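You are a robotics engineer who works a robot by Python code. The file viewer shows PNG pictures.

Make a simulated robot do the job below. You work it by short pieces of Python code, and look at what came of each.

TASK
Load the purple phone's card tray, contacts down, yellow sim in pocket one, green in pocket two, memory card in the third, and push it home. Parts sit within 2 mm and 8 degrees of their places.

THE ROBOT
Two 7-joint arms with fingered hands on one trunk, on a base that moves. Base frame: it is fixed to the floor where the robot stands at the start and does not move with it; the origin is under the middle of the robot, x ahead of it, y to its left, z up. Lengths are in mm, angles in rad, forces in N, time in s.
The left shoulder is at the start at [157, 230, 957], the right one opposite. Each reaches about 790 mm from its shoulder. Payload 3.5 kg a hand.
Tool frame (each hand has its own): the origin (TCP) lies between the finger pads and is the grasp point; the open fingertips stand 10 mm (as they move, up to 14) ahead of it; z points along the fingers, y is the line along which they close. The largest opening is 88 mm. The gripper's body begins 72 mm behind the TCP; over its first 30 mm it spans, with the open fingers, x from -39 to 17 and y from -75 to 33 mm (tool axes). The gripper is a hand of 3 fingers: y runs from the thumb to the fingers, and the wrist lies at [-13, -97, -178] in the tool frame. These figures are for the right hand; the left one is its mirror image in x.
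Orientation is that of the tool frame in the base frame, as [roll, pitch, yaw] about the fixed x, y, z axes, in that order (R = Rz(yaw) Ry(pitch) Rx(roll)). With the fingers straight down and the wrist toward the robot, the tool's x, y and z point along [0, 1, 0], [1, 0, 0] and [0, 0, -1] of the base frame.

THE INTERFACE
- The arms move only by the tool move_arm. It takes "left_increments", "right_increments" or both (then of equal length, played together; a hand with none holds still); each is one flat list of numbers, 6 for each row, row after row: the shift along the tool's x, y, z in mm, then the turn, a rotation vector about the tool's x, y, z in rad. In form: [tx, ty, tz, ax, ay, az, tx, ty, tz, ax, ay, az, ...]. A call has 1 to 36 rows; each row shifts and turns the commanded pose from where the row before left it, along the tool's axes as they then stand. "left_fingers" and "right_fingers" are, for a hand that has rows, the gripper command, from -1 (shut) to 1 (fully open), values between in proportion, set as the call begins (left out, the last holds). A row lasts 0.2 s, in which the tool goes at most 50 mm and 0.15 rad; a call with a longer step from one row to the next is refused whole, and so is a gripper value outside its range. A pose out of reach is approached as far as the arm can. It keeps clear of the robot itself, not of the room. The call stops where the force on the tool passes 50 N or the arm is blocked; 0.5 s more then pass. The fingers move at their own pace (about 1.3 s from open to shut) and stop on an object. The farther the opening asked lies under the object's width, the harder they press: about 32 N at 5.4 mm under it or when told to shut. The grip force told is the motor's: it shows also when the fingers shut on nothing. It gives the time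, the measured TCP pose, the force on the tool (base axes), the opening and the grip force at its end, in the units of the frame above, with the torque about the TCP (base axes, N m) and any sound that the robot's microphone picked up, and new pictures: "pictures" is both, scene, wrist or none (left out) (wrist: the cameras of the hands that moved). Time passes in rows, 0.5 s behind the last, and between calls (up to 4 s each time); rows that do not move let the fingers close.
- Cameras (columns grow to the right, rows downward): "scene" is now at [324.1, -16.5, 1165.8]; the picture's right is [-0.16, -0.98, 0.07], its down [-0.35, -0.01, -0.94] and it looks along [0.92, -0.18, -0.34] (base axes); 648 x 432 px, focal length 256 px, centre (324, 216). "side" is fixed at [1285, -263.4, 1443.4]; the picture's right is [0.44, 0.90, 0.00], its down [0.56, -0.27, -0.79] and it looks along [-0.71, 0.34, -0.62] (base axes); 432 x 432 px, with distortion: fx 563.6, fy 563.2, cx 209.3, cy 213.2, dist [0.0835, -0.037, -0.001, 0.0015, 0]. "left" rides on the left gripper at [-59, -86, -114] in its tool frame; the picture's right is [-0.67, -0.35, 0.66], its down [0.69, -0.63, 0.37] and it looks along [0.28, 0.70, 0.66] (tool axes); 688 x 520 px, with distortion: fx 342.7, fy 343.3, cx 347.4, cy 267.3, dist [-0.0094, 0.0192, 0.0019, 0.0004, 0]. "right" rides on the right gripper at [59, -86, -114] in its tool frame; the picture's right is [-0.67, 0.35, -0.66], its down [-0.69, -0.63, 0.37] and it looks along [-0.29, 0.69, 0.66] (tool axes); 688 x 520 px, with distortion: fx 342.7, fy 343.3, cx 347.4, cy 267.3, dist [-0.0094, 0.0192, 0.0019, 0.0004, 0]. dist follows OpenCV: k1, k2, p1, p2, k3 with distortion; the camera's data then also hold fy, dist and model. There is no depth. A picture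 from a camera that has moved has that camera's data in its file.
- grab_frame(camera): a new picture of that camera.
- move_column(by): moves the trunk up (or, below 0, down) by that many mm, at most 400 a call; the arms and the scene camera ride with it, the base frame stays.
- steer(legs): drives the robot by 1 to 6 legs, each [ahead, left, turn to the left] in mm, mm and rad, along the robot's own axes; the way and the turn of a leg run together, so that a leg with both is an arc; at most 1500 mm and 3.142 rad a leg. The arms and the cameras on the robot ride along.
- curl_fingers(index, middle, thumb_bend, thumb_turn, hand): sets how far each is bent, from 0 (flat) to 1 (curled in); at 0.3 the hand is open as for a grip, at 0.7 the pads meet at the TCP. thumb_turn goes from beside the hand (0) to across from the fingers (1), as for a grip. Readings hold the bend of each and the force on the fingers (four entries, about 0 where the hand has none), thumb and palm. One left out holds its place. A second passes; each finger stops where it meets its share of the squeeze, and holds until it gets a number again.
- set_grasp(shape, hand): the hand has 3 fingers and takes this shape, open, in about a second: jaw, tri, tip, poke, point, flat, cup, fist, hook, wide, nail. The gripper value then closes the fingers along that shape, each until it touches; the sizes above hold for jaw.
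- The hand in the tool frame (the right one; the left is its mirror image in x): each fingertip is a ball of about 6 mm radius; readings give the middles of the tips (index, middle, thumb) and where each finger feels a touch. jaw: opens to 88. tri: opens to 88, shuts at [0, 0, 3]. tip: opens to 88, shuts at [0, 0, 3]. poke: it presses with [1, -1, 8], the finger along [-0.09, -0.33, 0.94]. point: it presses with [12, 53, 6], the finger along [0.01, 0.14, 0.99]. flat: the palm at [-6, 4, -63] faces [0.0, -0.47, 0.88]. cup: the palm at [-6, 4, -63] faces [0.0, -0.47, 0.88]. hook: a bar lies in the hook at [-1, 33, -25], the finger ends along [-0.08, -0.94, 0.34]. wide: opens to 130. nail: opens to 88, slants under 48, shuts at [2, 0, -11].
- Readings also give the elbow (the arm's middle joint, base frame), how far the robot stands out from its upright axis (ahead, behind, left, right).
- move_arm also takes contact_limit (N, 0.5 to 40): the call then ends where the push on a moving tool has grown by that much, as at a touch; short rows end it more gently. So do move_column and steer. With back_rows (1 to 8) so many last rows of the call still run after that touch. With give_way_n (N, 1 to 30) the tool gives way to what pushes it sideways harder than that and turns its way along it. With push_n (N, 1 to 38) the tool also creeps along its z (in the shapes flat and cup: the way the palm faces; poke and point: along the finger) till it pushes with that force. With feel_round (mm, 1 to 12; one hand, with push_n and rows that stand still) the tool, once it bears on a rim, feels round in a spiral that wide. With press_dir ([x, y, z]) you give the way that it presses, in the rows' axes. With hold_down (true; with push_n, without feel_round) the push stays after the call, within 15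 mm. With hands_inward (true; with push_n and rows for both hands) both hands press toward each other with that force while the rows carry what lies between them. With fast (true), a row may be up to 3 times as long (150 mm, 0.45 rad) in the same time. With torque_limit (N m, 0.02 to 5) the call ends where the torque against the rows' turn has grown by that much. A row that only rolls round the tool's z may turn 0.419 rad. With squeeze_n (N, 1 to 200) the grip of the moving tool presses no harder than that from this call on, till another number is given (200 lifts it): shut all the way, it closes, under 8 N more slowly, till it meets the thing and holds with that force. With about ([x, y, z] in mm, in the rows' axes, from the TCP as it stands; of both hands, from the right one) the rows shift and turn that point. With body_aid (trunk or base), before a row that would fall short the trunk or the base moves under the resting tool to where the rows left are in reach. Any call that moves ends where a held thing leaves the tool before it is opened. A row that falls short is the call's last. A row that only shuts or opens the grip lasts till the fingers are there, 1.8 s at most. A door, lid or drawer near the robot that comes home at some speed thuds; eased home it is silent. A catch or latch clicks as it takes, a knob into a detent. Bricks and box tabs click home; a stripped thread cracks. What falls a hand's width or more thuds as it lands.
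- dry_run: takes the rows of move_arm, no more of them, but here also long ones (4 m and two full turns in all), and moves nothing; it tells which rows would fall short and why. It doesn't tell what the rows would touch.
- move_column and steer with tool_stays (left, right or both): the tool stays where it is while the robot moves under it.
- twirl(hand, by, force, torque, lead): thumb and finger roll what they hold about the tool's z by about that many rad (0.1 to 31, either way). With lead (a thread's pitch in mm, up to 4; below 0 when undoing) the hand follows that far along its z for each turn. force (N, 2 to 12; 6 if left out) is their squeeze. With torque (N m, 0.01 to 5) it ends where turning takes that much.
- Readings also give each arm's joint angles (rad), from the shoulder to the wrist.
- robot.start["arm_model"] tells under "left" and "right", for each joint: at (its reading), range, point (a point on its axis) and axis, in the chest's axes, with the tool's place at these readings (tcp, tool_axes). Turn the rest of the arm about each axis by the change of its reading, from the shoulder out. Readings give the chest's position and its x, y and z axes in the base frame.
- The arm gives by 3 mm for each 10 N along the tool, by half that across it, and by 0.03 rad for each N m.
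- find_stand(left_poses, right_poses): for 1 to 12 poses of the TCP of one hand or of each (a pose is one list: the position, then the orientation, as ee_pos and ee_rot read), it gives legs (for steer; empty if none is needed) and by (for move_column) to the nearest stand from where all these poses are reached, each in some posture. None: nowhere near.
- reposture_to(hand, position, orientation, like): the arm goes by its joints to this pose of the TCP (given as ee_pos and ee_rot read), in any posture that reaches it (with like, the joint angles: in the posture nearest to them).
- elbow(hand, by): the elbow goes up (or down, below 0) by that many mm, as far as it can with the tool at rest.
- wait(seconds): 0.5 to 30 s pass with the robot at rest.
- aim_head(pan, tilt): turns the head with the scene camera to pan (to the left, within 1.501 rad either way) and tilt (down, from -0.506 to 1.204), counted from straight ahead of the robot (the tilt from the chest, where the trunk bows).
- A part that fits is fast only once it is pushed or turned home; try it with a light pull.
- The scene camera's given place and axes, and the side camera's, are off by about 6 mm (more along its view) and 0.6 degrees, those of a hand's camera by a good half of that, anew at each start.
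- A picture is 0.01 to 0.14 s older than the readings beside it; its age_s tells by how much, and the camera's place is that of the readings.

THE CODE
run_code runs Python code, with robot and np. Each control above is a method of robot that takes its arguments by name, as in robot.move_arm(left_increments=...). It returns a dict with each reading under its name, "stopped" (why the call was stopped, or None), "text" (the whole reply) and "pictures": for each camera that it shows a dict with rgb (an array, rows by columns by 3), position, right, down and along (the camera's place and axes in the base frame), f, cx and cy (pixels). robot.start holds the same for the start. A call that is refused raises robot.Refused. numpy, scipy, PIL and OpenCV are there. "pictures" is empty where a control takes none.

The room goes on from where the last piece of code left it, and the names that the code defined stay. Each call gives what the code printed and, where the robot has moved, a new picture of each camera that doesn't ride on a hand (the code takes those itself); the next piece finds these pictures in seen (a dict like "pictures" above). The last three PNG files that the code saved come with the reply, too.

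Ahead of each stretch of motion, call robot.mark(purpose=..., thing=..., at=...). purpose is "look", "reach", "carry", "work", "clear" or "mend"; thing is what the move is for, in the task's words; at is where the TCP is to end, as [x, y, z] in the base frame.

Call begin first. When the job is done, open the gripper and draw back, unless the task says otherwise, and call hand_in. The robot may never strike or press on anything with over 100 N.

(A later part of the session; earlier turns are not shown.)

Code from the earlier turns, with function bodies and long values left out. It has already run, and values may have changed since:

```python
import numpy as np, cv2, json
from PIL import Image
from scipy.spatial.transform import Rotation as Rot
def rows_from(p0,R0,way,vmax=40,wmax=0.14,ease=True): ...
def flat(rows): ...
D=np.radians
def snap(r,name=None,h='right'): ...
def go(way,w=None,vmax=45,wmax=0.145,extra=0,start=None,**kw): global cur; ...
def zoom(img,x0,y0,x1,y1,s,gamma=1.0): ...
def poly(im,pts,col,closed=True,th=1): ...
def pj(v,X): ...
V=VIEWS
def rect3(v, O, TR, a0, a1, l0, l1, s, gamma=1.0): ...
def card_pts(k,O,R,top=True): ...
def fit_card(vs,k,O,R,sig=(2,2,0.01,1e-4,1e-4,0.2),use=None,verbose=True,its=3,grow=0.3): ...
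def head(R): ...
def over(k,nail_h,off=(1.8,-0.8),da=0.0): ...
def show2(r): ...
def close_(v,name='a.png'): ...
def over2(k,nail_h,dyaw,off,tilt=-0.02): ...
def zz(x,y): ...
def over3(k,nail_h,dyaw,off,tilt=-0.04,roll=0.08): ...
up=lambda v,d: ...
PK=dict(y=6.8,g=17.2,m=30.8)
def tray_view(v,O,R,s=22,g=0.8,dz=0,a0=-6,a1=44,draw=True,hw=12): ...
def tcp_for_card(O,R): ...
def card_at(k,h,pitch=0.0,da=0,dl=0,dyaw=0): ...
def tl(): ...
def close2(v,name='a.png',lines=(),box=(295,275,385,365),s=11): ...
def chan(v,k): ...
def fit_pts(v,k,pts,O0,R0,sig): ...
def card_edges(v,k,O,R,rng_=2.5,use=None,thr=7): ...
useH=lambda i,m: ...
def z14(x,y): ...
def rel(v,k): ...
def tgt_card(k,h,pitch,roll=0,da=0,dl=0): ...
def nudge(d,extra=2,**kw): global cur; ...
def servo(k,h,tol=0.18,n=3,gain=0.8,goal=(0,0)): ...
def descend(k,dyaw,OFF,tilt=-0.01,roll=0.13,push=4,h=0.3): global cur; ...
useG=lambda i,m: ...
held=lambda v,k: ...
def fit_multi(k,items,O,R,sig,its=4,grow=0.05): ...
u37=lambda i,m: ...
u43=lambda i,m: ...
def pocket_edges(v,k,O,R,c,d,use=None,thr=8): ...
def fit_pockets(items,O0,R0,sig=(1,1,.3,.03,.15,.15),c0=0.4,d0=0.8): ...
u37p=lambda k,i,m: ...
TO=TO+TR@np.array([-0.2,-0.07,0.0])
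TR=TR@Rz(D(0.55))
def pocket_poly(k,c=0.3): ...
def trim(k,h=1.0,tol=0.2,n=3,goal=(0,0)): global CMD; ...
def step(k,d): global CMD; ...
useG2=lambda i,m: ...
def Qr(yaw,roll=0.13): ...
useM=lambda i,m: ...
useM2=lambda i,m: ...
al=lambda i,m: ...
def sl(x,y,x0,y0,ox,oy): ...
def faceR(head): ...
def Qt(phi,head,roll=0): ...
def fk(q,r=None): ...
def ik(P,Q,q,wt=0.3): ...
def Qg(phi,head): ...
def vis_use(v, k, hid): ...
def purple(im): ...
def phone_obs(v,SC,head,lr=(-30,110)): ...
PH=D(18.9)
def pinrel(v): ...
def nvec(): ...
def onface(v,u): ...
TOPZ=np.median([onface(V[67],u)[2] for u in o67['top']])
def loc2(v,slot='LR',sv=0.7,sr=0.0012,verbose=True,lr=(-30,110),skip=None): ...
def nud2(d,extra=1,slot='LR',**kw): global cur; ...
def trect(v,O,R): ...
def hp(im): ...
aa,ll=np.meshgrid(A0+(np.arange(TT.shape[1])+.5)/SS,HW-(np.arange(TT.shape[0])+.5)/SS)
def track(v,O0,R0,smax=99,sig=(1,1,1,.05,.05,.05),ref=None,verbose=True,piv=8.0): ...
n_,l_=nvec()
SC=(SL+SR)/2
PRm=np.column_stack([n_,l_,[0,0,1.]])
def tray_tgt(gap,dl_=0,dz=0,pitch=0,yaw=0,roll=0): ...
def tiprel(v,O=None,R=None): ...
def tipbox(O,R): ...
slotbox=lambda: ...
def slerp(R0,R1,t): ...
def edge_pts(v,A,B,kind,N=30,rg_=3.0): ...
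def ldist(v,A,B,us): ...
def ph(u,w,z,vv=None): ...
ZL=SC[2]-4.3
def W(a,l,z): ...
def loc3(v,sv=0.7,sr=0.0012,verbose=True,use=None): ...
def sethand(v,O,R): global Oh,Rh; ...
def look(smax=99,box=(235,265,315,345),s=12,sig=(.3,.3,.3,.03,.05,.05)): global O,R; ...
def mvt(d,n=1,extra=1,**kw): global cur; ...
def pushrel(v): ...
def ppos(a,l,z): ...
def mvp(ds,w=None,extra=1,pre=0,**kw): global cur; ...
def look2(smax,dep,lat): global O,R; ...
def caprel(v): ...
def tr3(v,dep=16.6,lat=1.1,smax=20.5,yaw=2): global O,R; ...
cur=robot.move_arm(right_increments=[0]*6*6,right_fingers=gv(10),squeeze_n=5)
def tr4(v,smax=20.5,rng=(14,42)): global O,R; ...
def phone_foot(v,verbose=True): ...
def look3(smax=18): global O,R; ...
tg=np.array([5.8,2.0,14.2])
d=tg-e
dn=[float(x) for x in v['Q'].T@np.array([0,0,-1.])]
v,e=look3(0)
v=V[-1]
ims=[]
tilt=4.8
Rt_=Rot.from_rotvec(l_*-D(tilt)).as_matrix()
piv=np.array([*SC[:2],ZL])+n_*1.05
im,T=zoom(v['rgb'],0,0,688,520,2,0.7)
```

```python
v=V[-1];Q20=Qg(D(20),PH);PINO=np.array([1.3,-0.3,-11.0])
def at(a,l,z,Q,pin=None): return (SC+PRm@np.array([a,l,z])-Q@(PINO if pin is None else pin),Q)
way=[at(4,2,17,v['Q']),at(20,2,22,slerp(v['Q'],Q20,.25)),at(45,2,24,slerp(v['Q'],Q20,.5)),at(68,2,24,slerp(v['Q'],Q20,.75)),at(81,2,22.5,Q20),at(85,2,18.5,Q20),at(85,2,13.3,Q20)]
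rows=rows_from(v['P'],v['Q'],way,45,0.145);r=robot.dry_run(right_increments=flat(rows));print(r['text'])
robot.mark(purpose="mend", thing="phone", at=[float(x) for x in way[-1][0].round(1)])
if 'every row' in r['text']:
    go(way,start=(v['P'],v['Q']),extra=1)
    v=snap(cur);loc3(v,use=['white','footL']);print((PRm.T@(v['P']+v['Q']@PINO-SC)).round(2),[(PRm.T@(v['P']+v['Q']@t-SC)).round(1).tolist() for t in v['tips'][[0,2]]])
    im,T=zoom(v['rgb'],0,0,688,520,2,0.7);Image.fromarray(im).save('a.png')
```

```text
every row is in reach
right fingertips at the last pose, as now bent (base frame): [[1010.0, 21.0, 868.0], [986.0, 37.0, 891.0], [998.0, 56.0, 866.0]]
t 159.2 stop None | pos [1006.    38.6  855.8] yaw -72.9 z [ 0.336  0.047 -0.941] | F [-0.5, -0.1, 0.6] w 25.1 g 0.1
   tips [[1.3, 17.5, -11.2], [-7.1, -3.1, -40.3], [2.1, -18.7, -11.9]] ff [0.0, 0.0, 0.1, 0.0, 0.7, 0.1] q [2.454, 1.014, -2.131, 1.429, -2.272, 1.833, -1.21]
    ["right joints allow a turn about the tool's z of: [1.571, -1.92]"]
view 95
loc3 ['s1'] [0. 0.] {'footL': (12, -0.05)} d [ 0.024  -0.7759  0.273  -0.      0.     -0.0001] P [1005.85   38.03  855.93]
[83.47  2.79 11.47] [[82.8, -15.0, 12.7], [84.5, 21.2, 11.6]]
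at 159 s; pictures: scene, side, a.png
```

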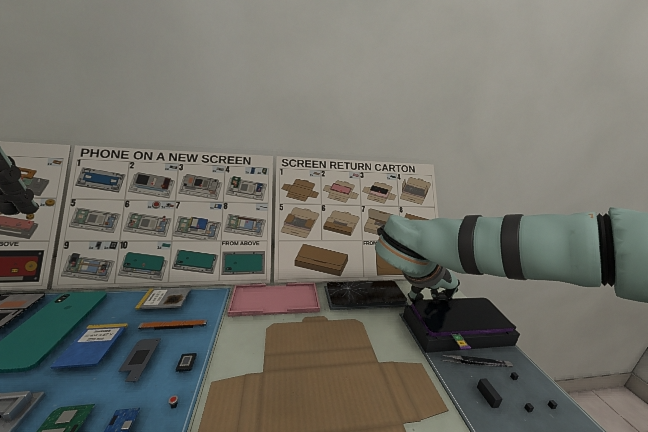

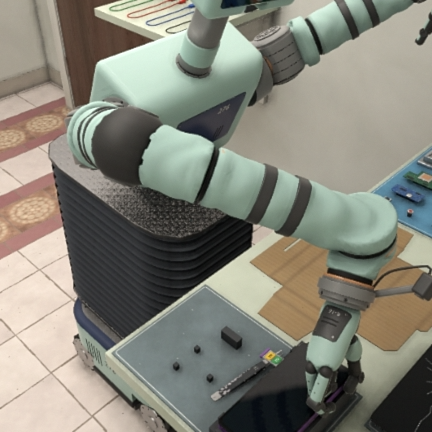

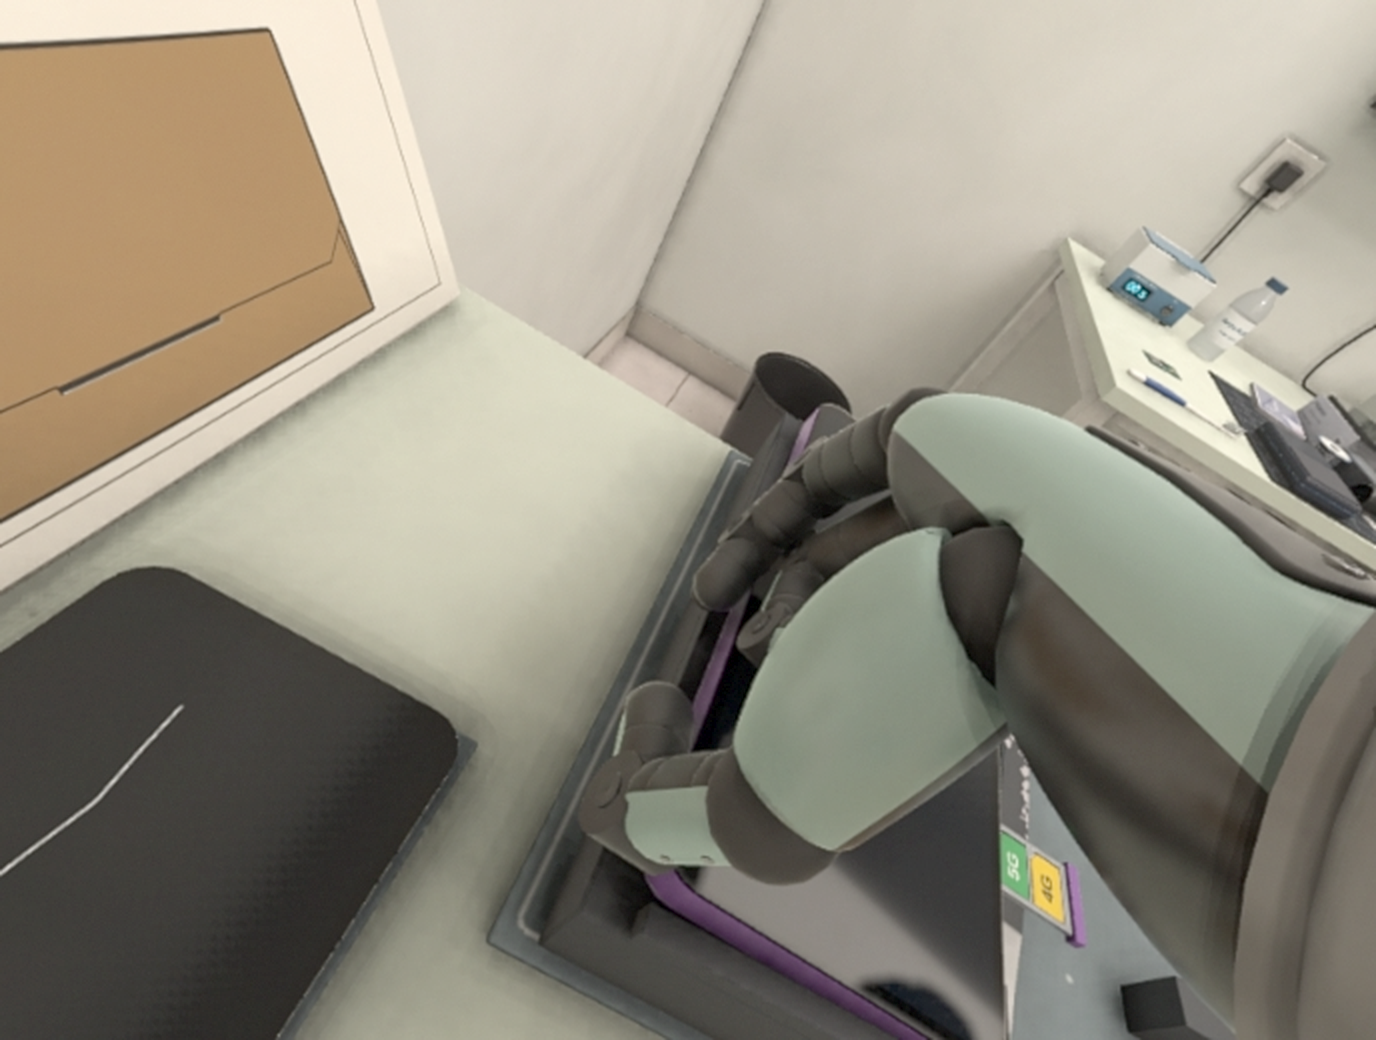

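```python
v=V[-1]
print([None if t is None else (PRm.T@(v['P']+v['Q']@np.array(t)-SC)).round(1).tolist() for t in (cur.get('right_touch') or [])])
im,T=zoom(v['rgb'],250,250,400,490,5,0.5)
Pw=lambda a,l,z:SC+PRm@np.array([a,l,z])
poly(im,T(pj(v,np.array([Pw(75.1,l,10.9) for l in (-40,-10,10,36)]))),(255,0,0))
poly(im,T(pj(v,np.array([Pw(75.0,l,2.0) for l in (-40,-10,10,27)]))),(0,255,0))
poly(im,T(pj(v,np.array([Pw(80.0,l,2.0) for l in (-40,-10,10,27)]))),(0,255,0))
Image.fromarray(np.hstack([im,zoom(v['rgb'],250,250,400,490,5,0.5)[0]])).save('a.png')
Image.fromarray(seen['side']['rgb']).crop((260,320,400,432)).resize((1120,896),Image.LANCZOS).save('b.png')
```

```text
[None, None, [76.7, 36.4, 9.8]]
at 159 s; pictures: a.png, b.png
```

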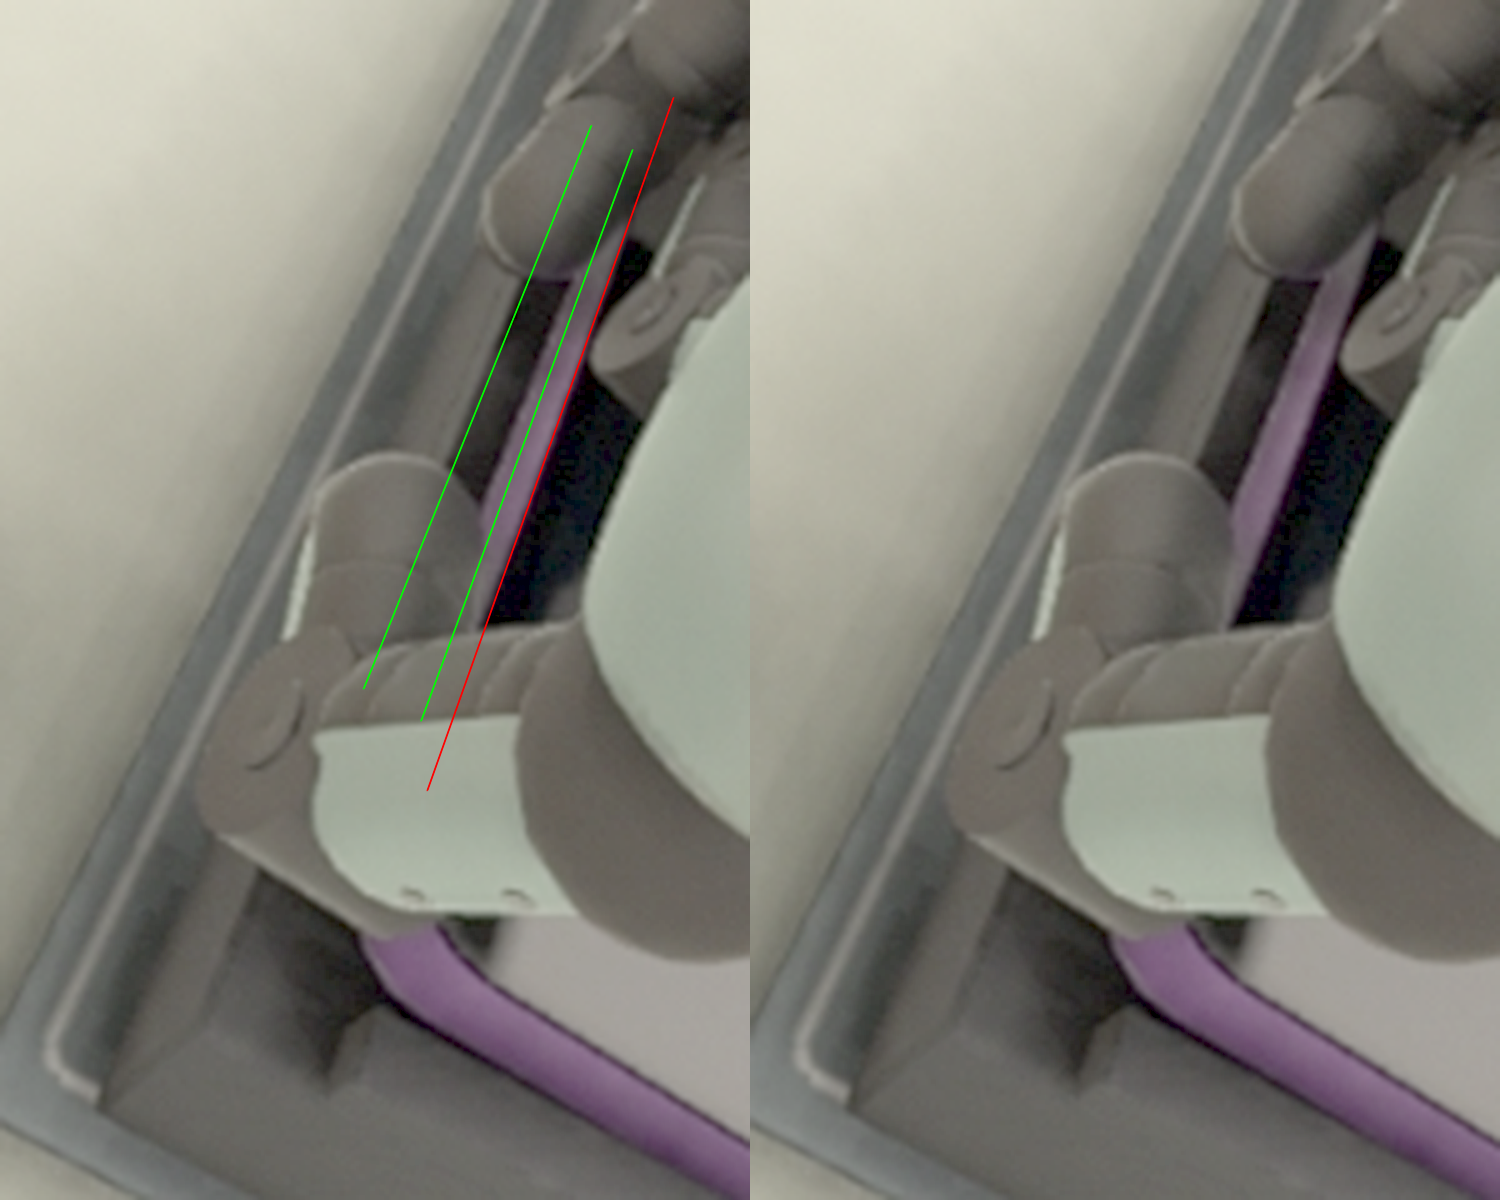

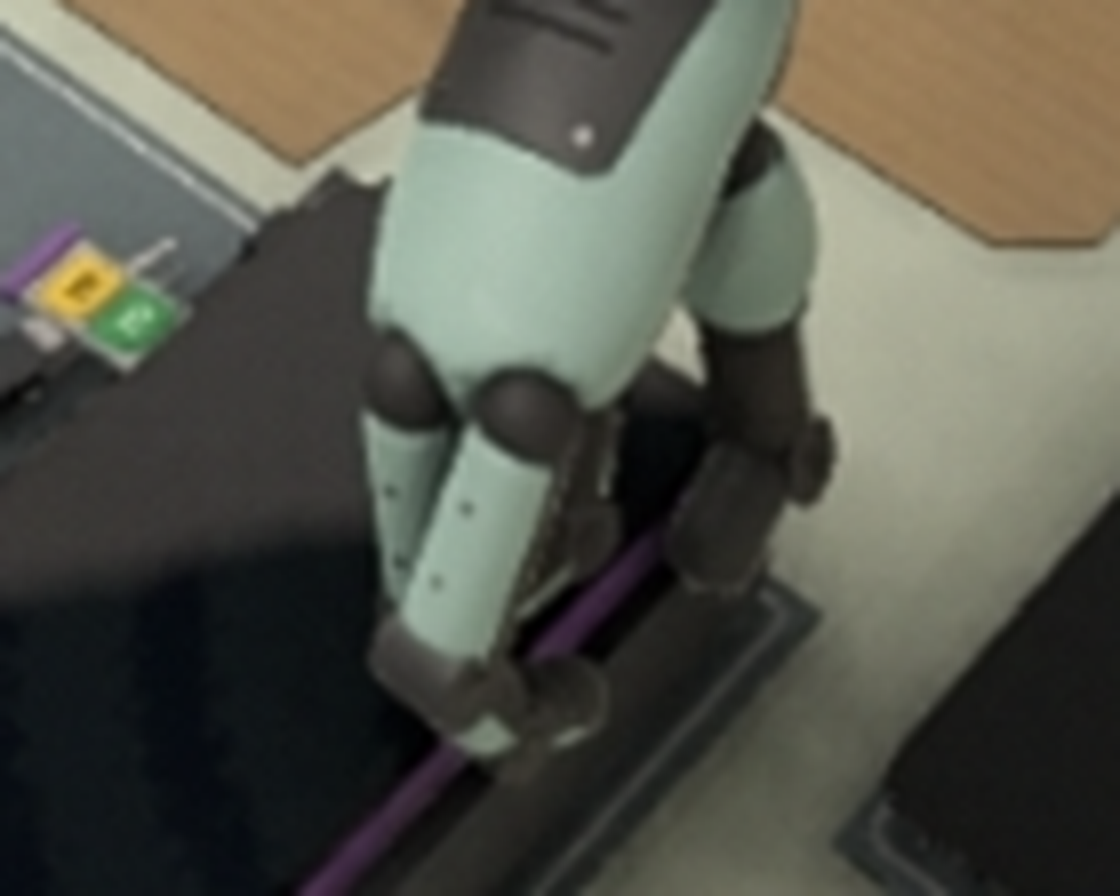

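```python
mvp([(-0.55,0,0.05)]*6,extra=3,contact_limit=6)
v=snap(cur);loc3(v,use=['white','footL']);print((PRm.T@(v['P']+v['Q']@PINO-SC)).round(2),(PRm.T@np.array(cur['right_mean force'])).round(2),cur['right_finger forces'])
im,T=zoom(v['rgb'],0,0,688,520,2,0.7);Image.fromarray(im).save('a.png')
```

```text
stop None []
view 96
loc3 ['s1'] [ 0.   -0.01] {'footL': (11, -0.01)} d [ 0.8411 -1.2805  0.2029 -0.0001 -0.      0.0004] P [1003.1    35.44  855.12]
[80.02  1.21 10.66] [0.04 0.17 0.01] [0.0, 0.0, 0.0, 0.1, 0.0, 0.1]
at 161 s; pictures: scene, side, a.png
```

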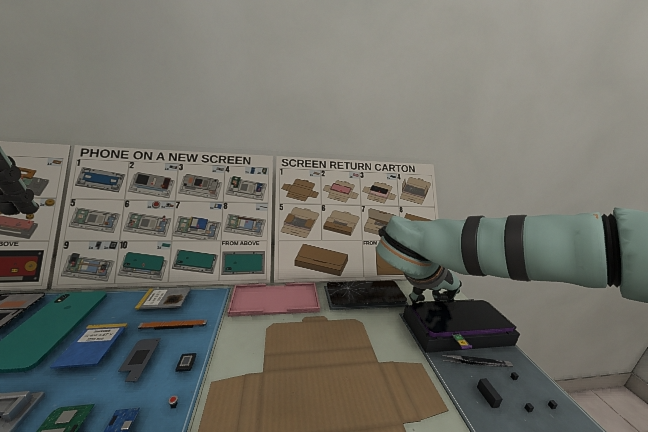

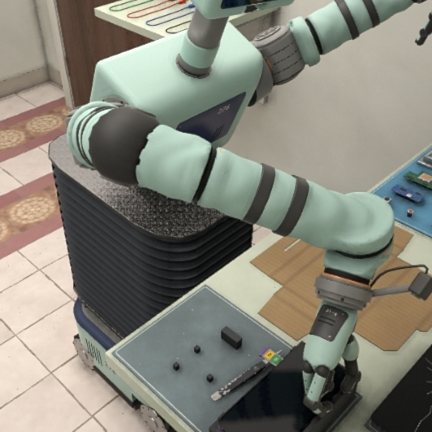

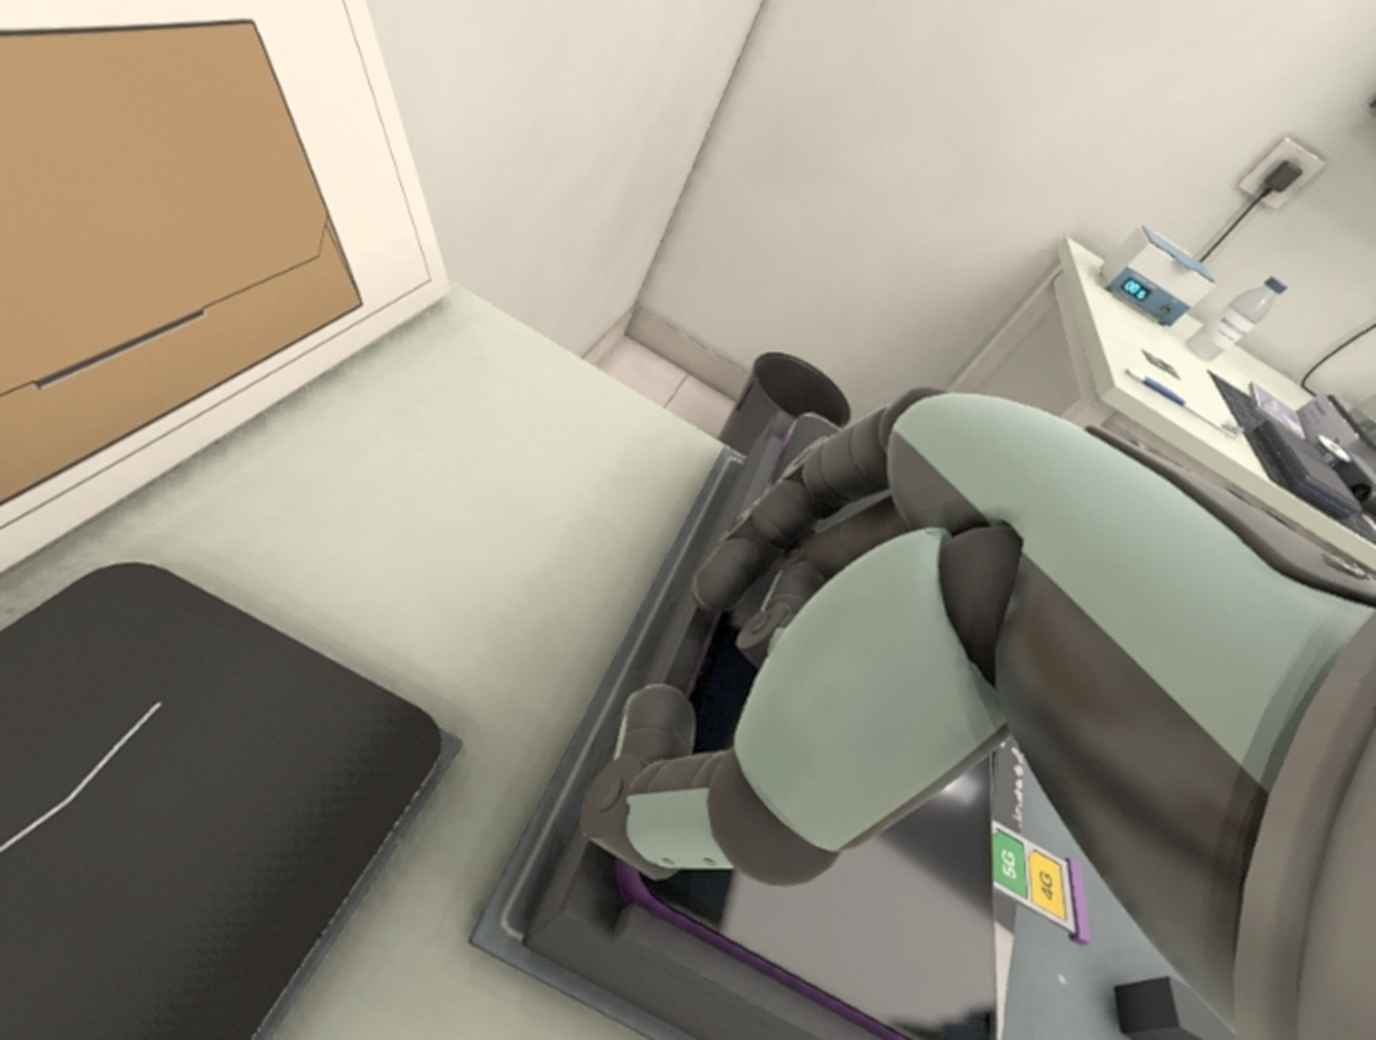

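```python
v=V[-1];Q42=Qg(D(42),PH);PINS=np.array([3.0,-0.6,-11.0])
way=[at(78,1.2,16,v['Q']),at(60,1,20,slerp(v['Q'],Q42,.25)),at(25,1,20,slerp(v['Q'],Q42,.55),PINS),at(-10,1,19,slerp(v['Q'],Q42,.85),PINS),at(-31,1,15,Q42,PINS),at(-39,0.8,7,Q42,PINS),at(-39.5,0.7,-0.7,Q42,PINS)]
rows=rows_from(v['P'],v['Q'],way,45,0.145);r=robot.dry_run(right_increments=flat(rows));print(r['text'])
robot.mark(purpose="reach", thing="card tray's cap", at=[float(x) for x in way[-1][0].round(1)])
def tiprel2(v):
    e=PRm.T@(v['P']+v['Q']@PINS-SC);print('shut tips vs slot (in,left,up)',e.round(2));return e
MASK=(aa>2.6)&(aa<38.9)&(np.abs(ll)<6.6)
if 'every row' in r['text']:
    go(way,start=(v['P'],v['Q']),extra=2,w=0,squeeze_n=3)
    v,e=look3(20.5);tiprel2(v)
```

```text
every row is in reach
right fingertips at the last pose, as now bent (base frame): [[892.0, -20.0, 855.0], [861.0, -6.0, 870.0], [881.0, 15.0, 854.0]]
t 163.4 stop None | pos [892.7  -2.3 845.4] yaw -74.2 z [ 0.654  0.155 -0.741] | F [-0.3, -0.3, -0.9] w 0.0 g 3.2
   tips [[2.6, 3.2, -11.8], [-6.7, -3.0, -43.1], [1.5, -6.5, -11.9]] ff [0.0, 0.0, 0.0, 0.0, 0.1, 0.0] q [2.606, 1.312, -2.255, 2.25, -2.74, 1.983, -0.531]
    ["right joints allow a turn about the tool's z of: [3.491, -0.349]"]
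view 97
pinch vs slot (in,left,up) [-39.82   1.33  -0.05]
F(phone frame) [ 0.15 -0.04 -0.12] ff [0.0, 0.0, 0.0, 0.0, 0.1, 0.0] w 0.0 tips [[-40.1, -2.5, 0.6], [-40.4, 7.2, -0.4]] touch []
phone foot a [ 0.01 -0.14 -0.06] top edge px 0.07 left end l [45.57 45.35]
track x [ 1.08 -1.97 -2.4 ] [-0.77  1.37  0.22] rms 0.0548 sd [0.097 0.173 0.206 0.003 0.003 0.003]
tip vs slot (in,left,up) [15.52 -1.4  -2.87] hpr [ 0.21 -1.38 -0.77]
   mouth [ 0.   -1.46 -2.5 ] cap [-25.85  -1.55  -1.88]
shut tips vs slot (in,left,up) [-39.04   1.2    0.13]
at 163 s; pictures: scene, side, a.png
```

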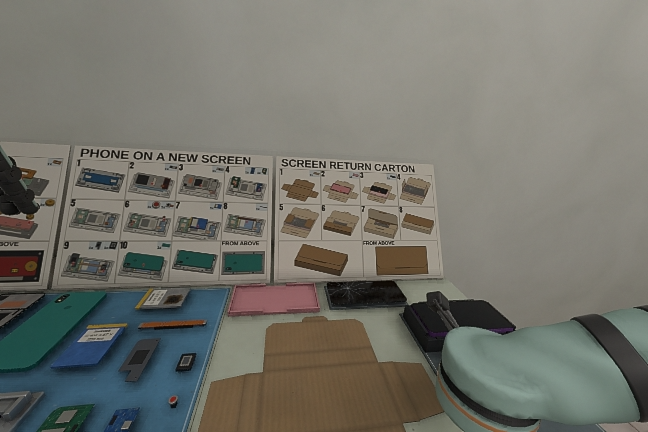

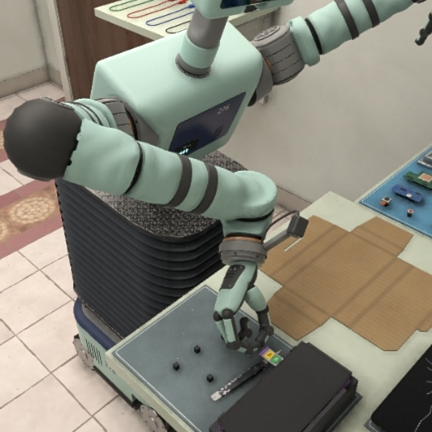

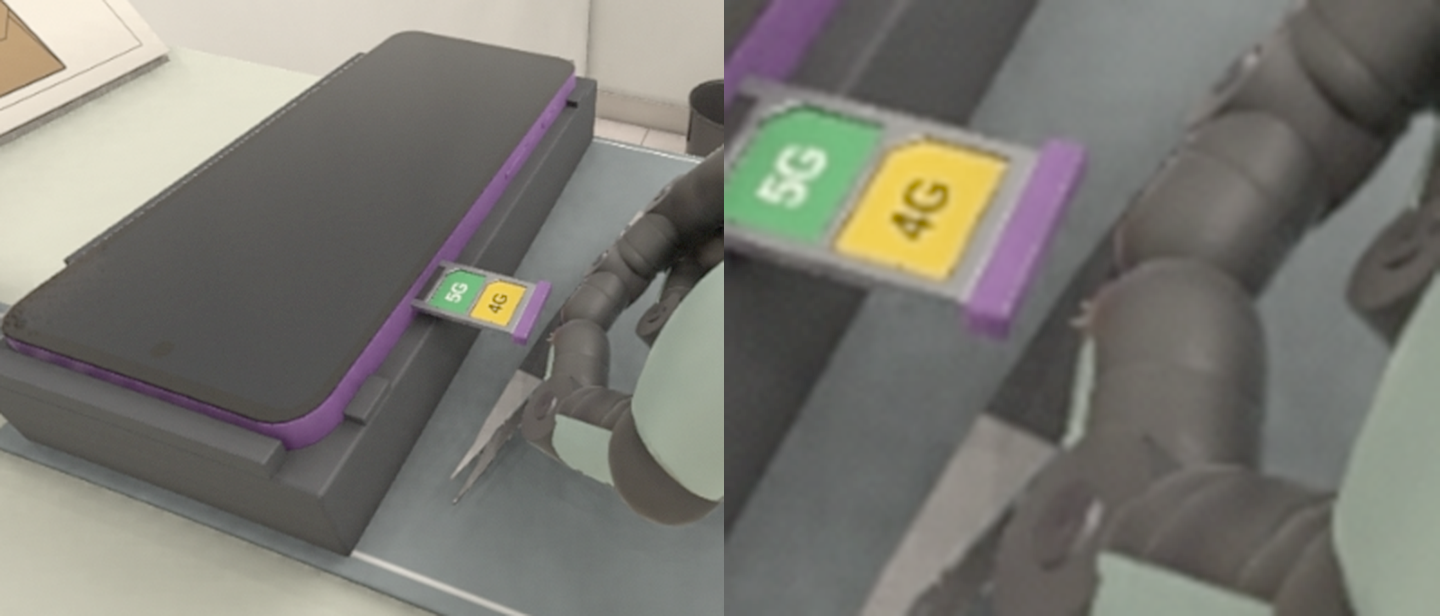

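```python
v=V[97]
ims=[]
for vv in (V[86],V[97],V[96]):
    im,T=rect3(vv,SC+[0,0,0.75],PRm,-31,3,-11,12,22,0.65);poly(im,T([(0,8.6),(-30,8.6),(-30,-7.2),(0,-7.2)]),(255,0,0));ims.append(im)
Image.fromarray(np.vstack([np.hstack(ims[:2]),np.hstack([ims[2],zoom(v['rgb'],245,272,340,336,7.9,0.6)[0][:506,:748].copy() if False else cv2.resize(zoom(v['rgb'],245,272,340,336,8,0.6)[0],(748,506))])])).save('a.png')
TOs,TRs=TO.copy(),TR.copy()
TO=SC+PRm@[-25.3,0.7,0.7];TR=PRm.copy()
for k in 'yg':
    for vs in ([V[97]],):
        fit_multi(k,[(x,al) for x in vs],TO+TR@[PK[k],0,0],TR,[2,2,0.01,.1,.1,.1])
fit_multi('y',[(V[97],al),(V[96],al)],TO+TR@[PK['y'],0,0],TR,[2,2,1,.1,.1,.1])
fit_multi('g',[(V[97],al),(V[96],lambda i,m:m[0]<1.5)],TO+TR@[PK['g'],0,0],TR,[2,2,1,.1,.1,.1])
TO,TR=TOs,TRs
```

```text
y vs pocket [-0.04 -0.11 -0.  ] hpr [ 1.05 -0.7   1.44] n [101] rms 0.08
g vs pocket [-0.15 -0.07 -0.  ] hpr [ 0.74 -1.44  0.88] n [101] rms 0.09
y vs pocket [ 0.27 -0.75 -0.78] hpr [0.75 1.67 0.12] n [101, 101] rms 0.12
g vs pocket [ 0.29 -0.76 -0.86] hpr [ 0.47 -0.78  0.45] n [101, 62] rms 0.09
at 163 s; pictures: a.png
```

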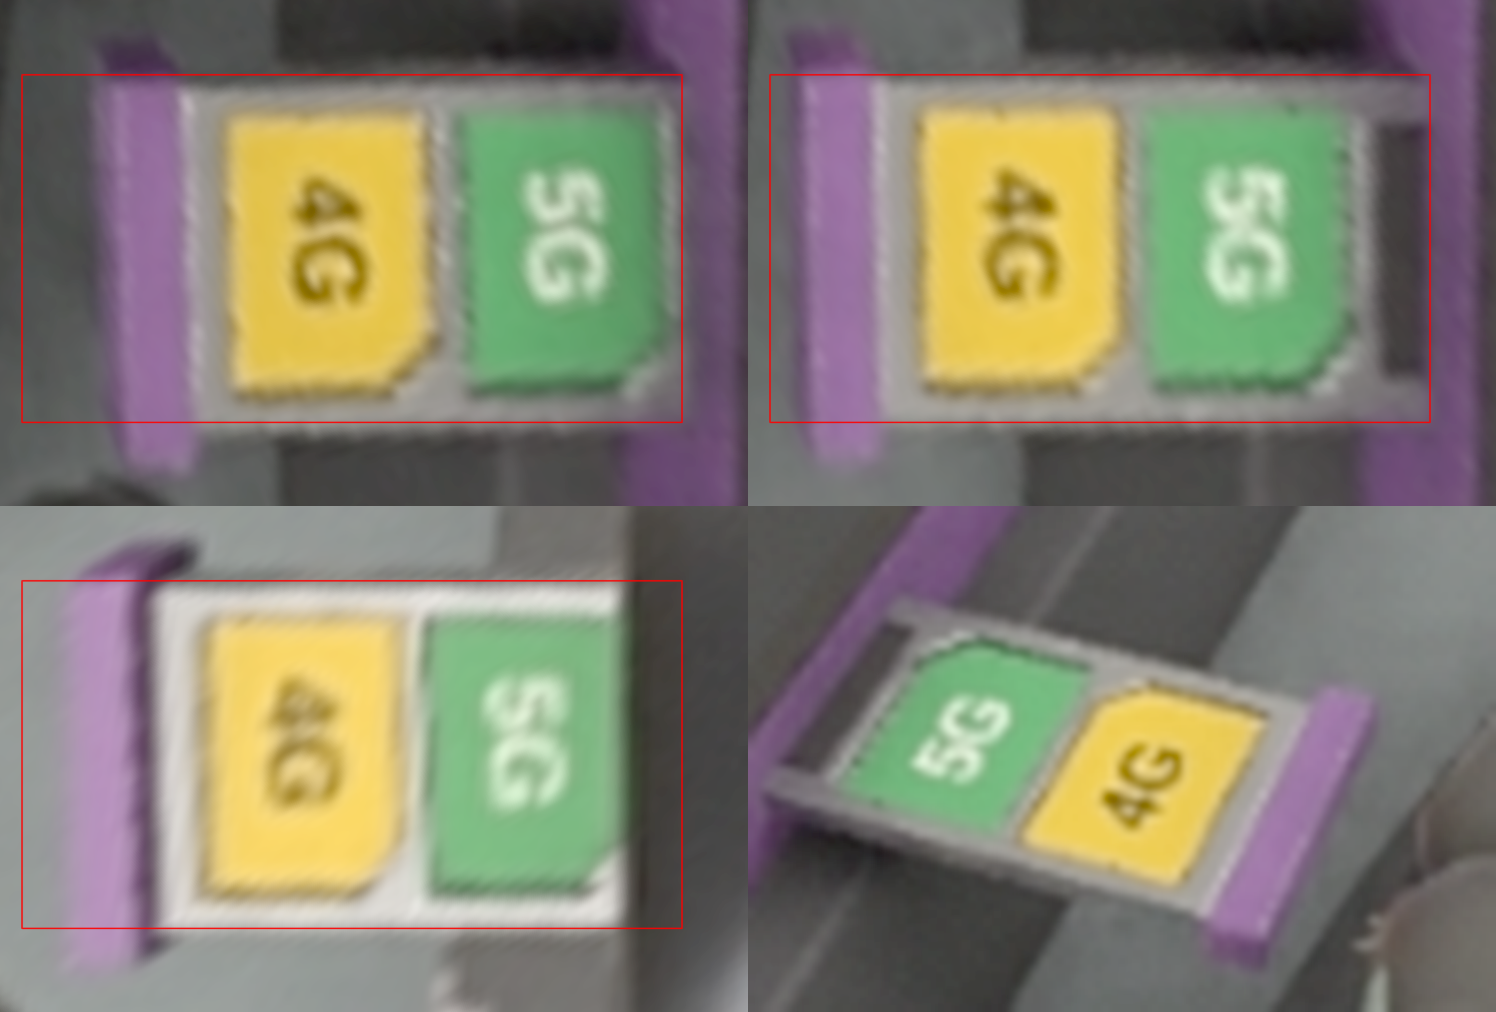

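```python
mvp([(1.6,-0.7,-1.0),(1.6,-0.4,-0.3)],extra=2)
v,e=look3(0);tiprel2(v)
def topv(v,name='a.png',a0=-42):
    im,T=rect3(v,SC+[0,0,0.6],PRm,a0,6,-14,14,20,0.6)
    poly(im,T([(0,8.5),(-28,8.5),(-28,-7.7),(0,-7.7)]),(255,0,0))
    a,_=zoom(v['rgb'],245,265,385,380,560/115,0.6)
    Image.fromarray(np.hstack([im[:559],a[:559]])).save(name)
topv(v)
```

```text
stop None []
view 98
pinch vs slot (in,left,up) [-37.15   0.24  -1.1 ]
F(phone frame) [-0.31  0.15  0.92] ff [0.0, 0.0, 0.1, 0.0, 0.1, 0.0] w 0.0 tips [[-37.4, -3.6, -0.5], [-37.8, 6.1, -1.5]] touch []
phone foot a [ 0.01 -0.09  0.06] top edge px 0.04 left end l [45.54 45.34]
shut tips vs slot (in,left,up) [-36.37   0.1   -0.93]
at 164 s; pictures: scene, side, a.png
```

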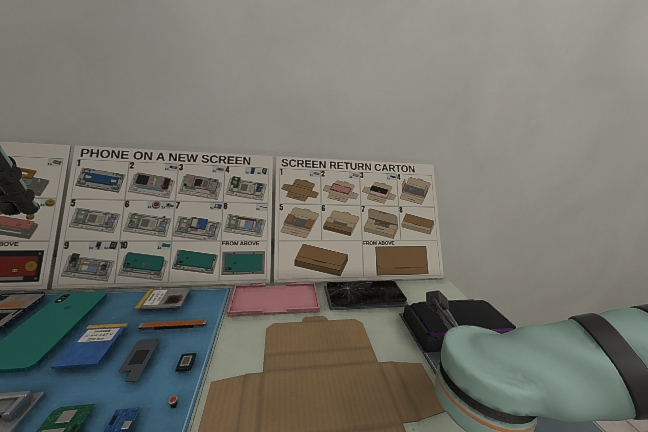

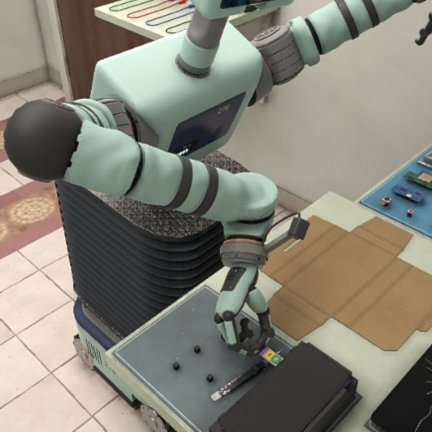

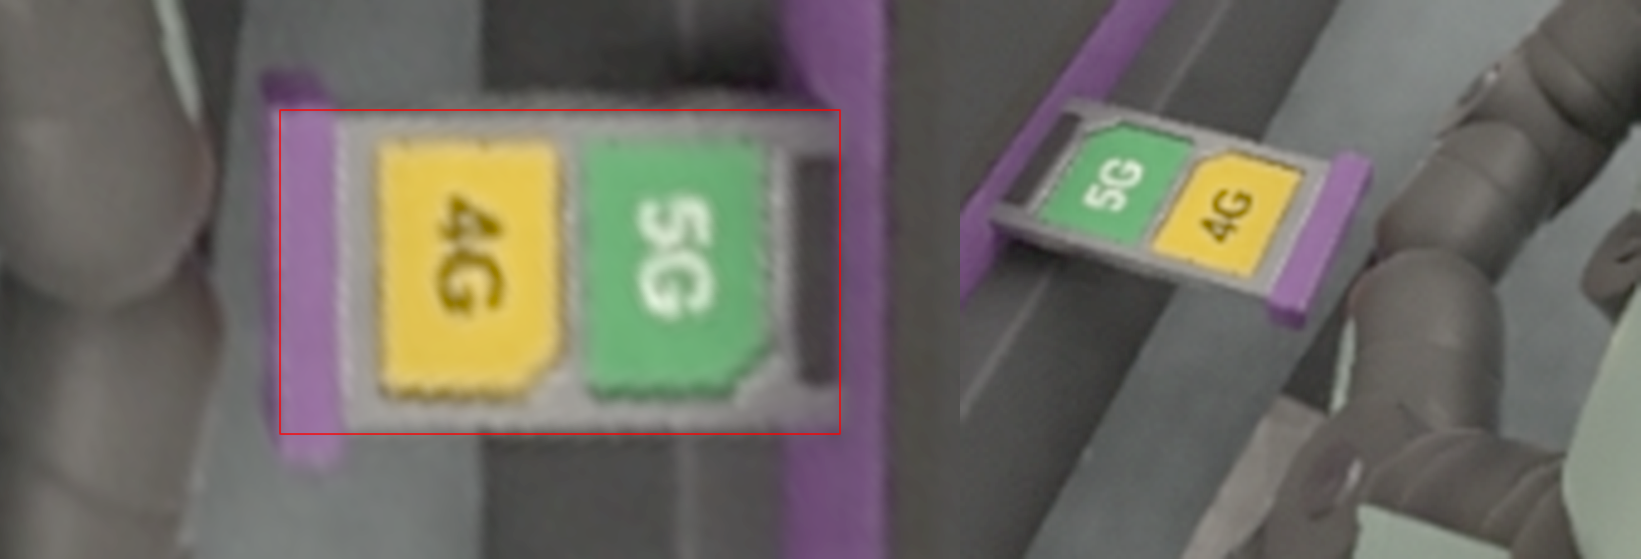

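```python
robot.mark(purpose="work", thing="card tray", at=[float(x) for x in at(-9,0.3,1,Q42,PINS)[0].round(1)])
mvp([(1.5,0,-0.05)]*6,extra=3,contact_limit=4)
v,e=look3(0);tiprel2(v);topv(v)
```

```text
stop None []
view 99
pinch vs slot (in,left,up) [-26.81   0.66  -1.36]
F(phone frame) [-1.74  0.22 -0.17] ff [0.1, 0.0, 0.0, 0.1, 0.0, 0.1] w 0.0 tips [[-27.1, -3.2, -0.7], [-27.4, 6.5, -1.7]] touch []
phone foot a [0.46 0.27 0.21] top edge px -0.62 left end l [45.58 45.27]
shut tips vs slot (in,left,up) [-26.03   0.53  -1.18]
at 166 s; pictures: scene, side, a.png
```

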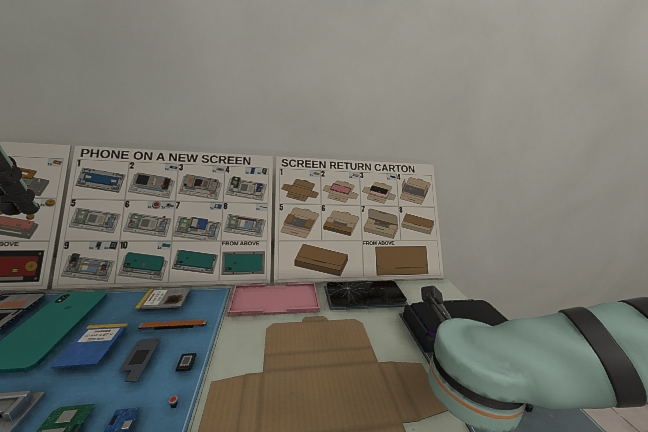

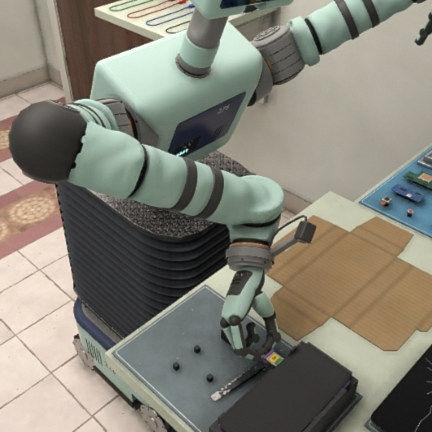

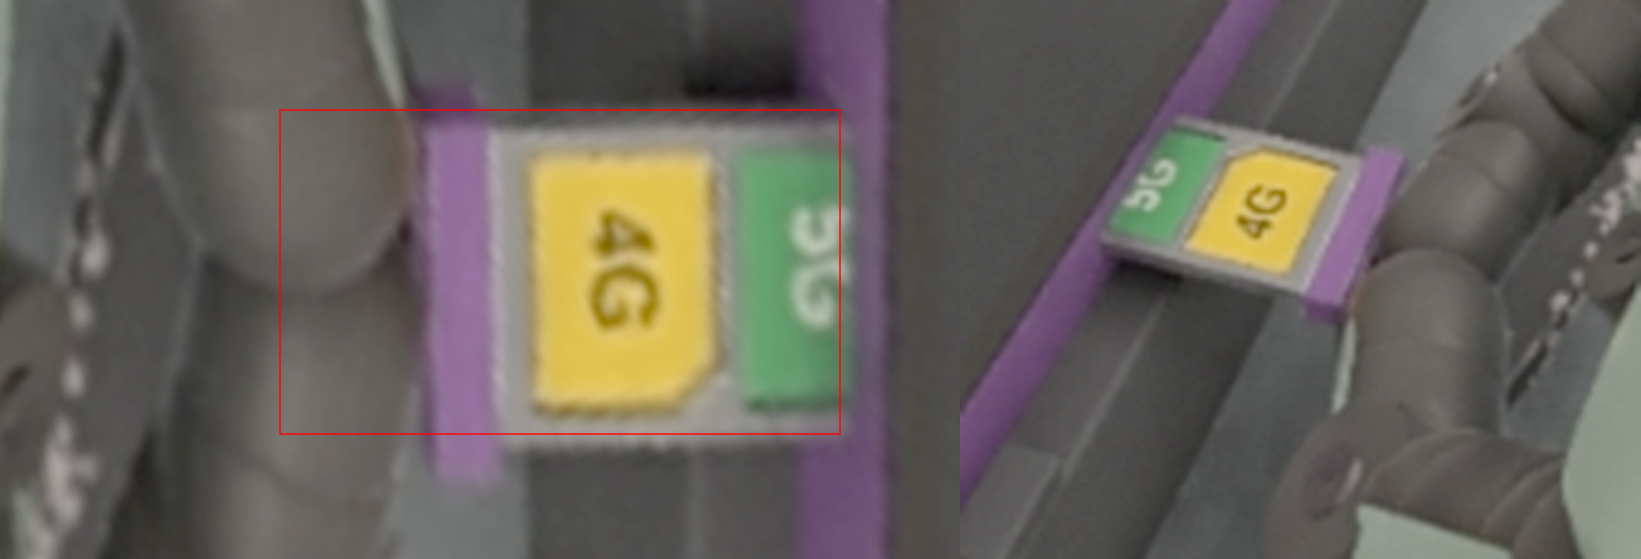

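```python
mvp([(2.25,0,-0.03)]*6,extra=3,contact_limit=4)
v,e=look3(0);tiprel2(v);topv(v)
```

```text
stop stopped in row 4 (right hand): the force on the tool changed by as much as was asked; the commanded pose now lies on the row's line, as far along as the tool got ["stopped in row 4 (right hand): the force on the tool changed by as much as was asked; the commanded pose now lies on the row's line, as far along as the tool got"]
view 100
pinch vs slot (in,left,up) [-23.06   0.63  -1.73]
F(phone frame) [-1.02 -0.5   0.  ] ff [0.0, 0.1, 0.0, 0.0, 0.0, 0.0] w 0.0 tips [[-23.3, -3.2, -1.1], [-23.7, 6.5, -2.1]] touch []
phone foot a [0.46 0.41 0.46] top edge px -0.84 left end l [45.42 45.23]
shut tips vs slot (in,left,up) [-22.28   0.5   -1.55]
at 168 s; pictures: scene, side, a.png
```

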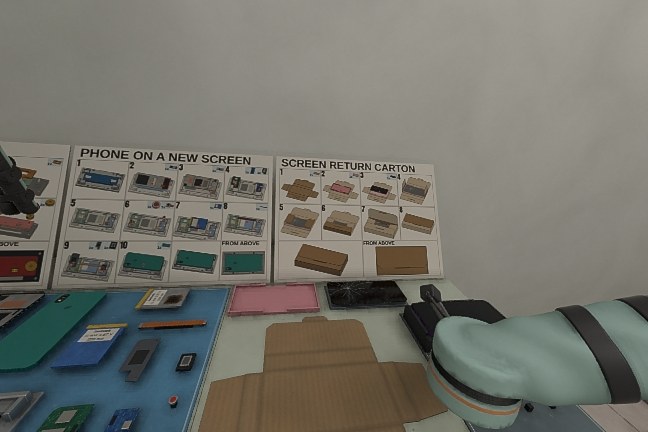

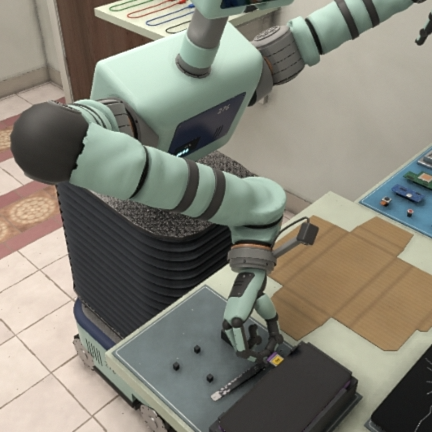

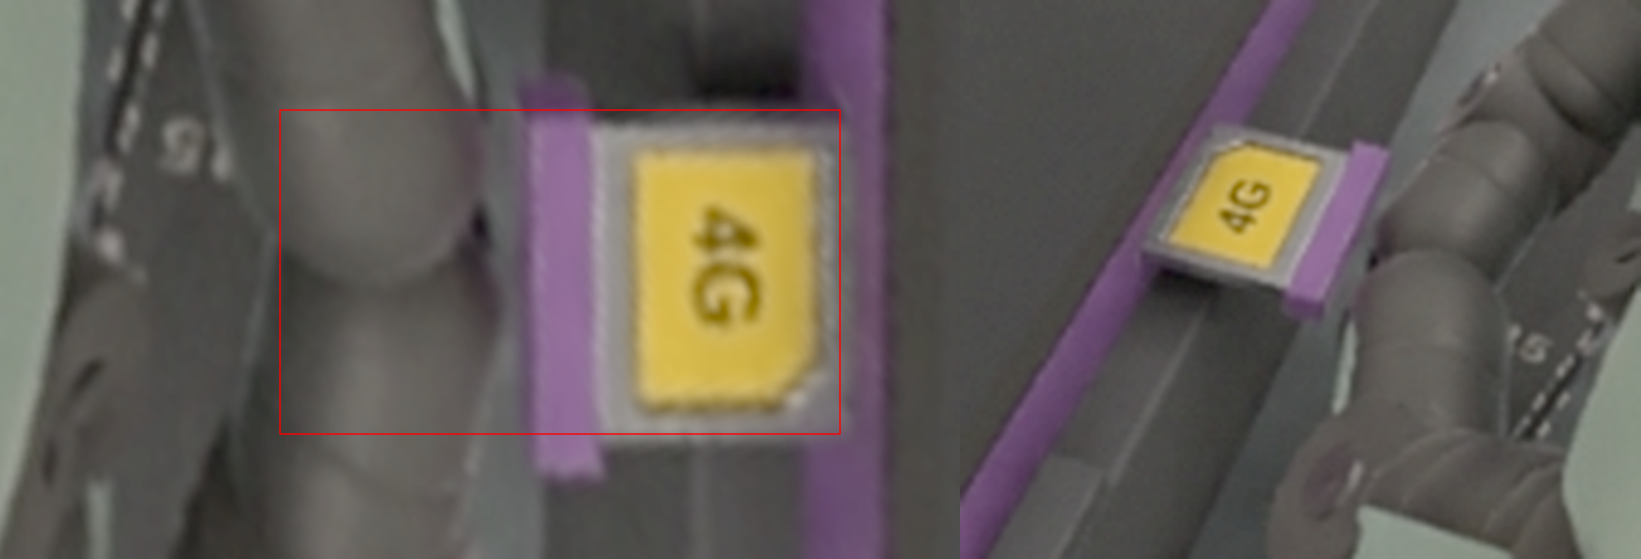

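```python
mvp([(-0.3,0.7,1.2),(0,0.7,1.1)],extra=2)
v,e=look3(0);tiprel2(v);topv(v)
```

```text
stop None []
view 101
pinch vs slot (in,left,up) [-23.88   1.95  -0.25]
F(phone frame) [-0.38  0.27  0.01] ff [0.0, 0.0, 0.0, 0.0, 0.1, 0.1] w 0.0 tips [[-24.1, -1.9, 0.4], [-24.5, 7.8, -0.6]] touch []
phone foot a [0.54 0.43 0.49] top edge px -0.97 left end l [45.44 45.28]
shut tips vs slot (in,left,up) [-23.1    1.82  -0.07]
at 169 s; pictures: scene, side, a.png
```

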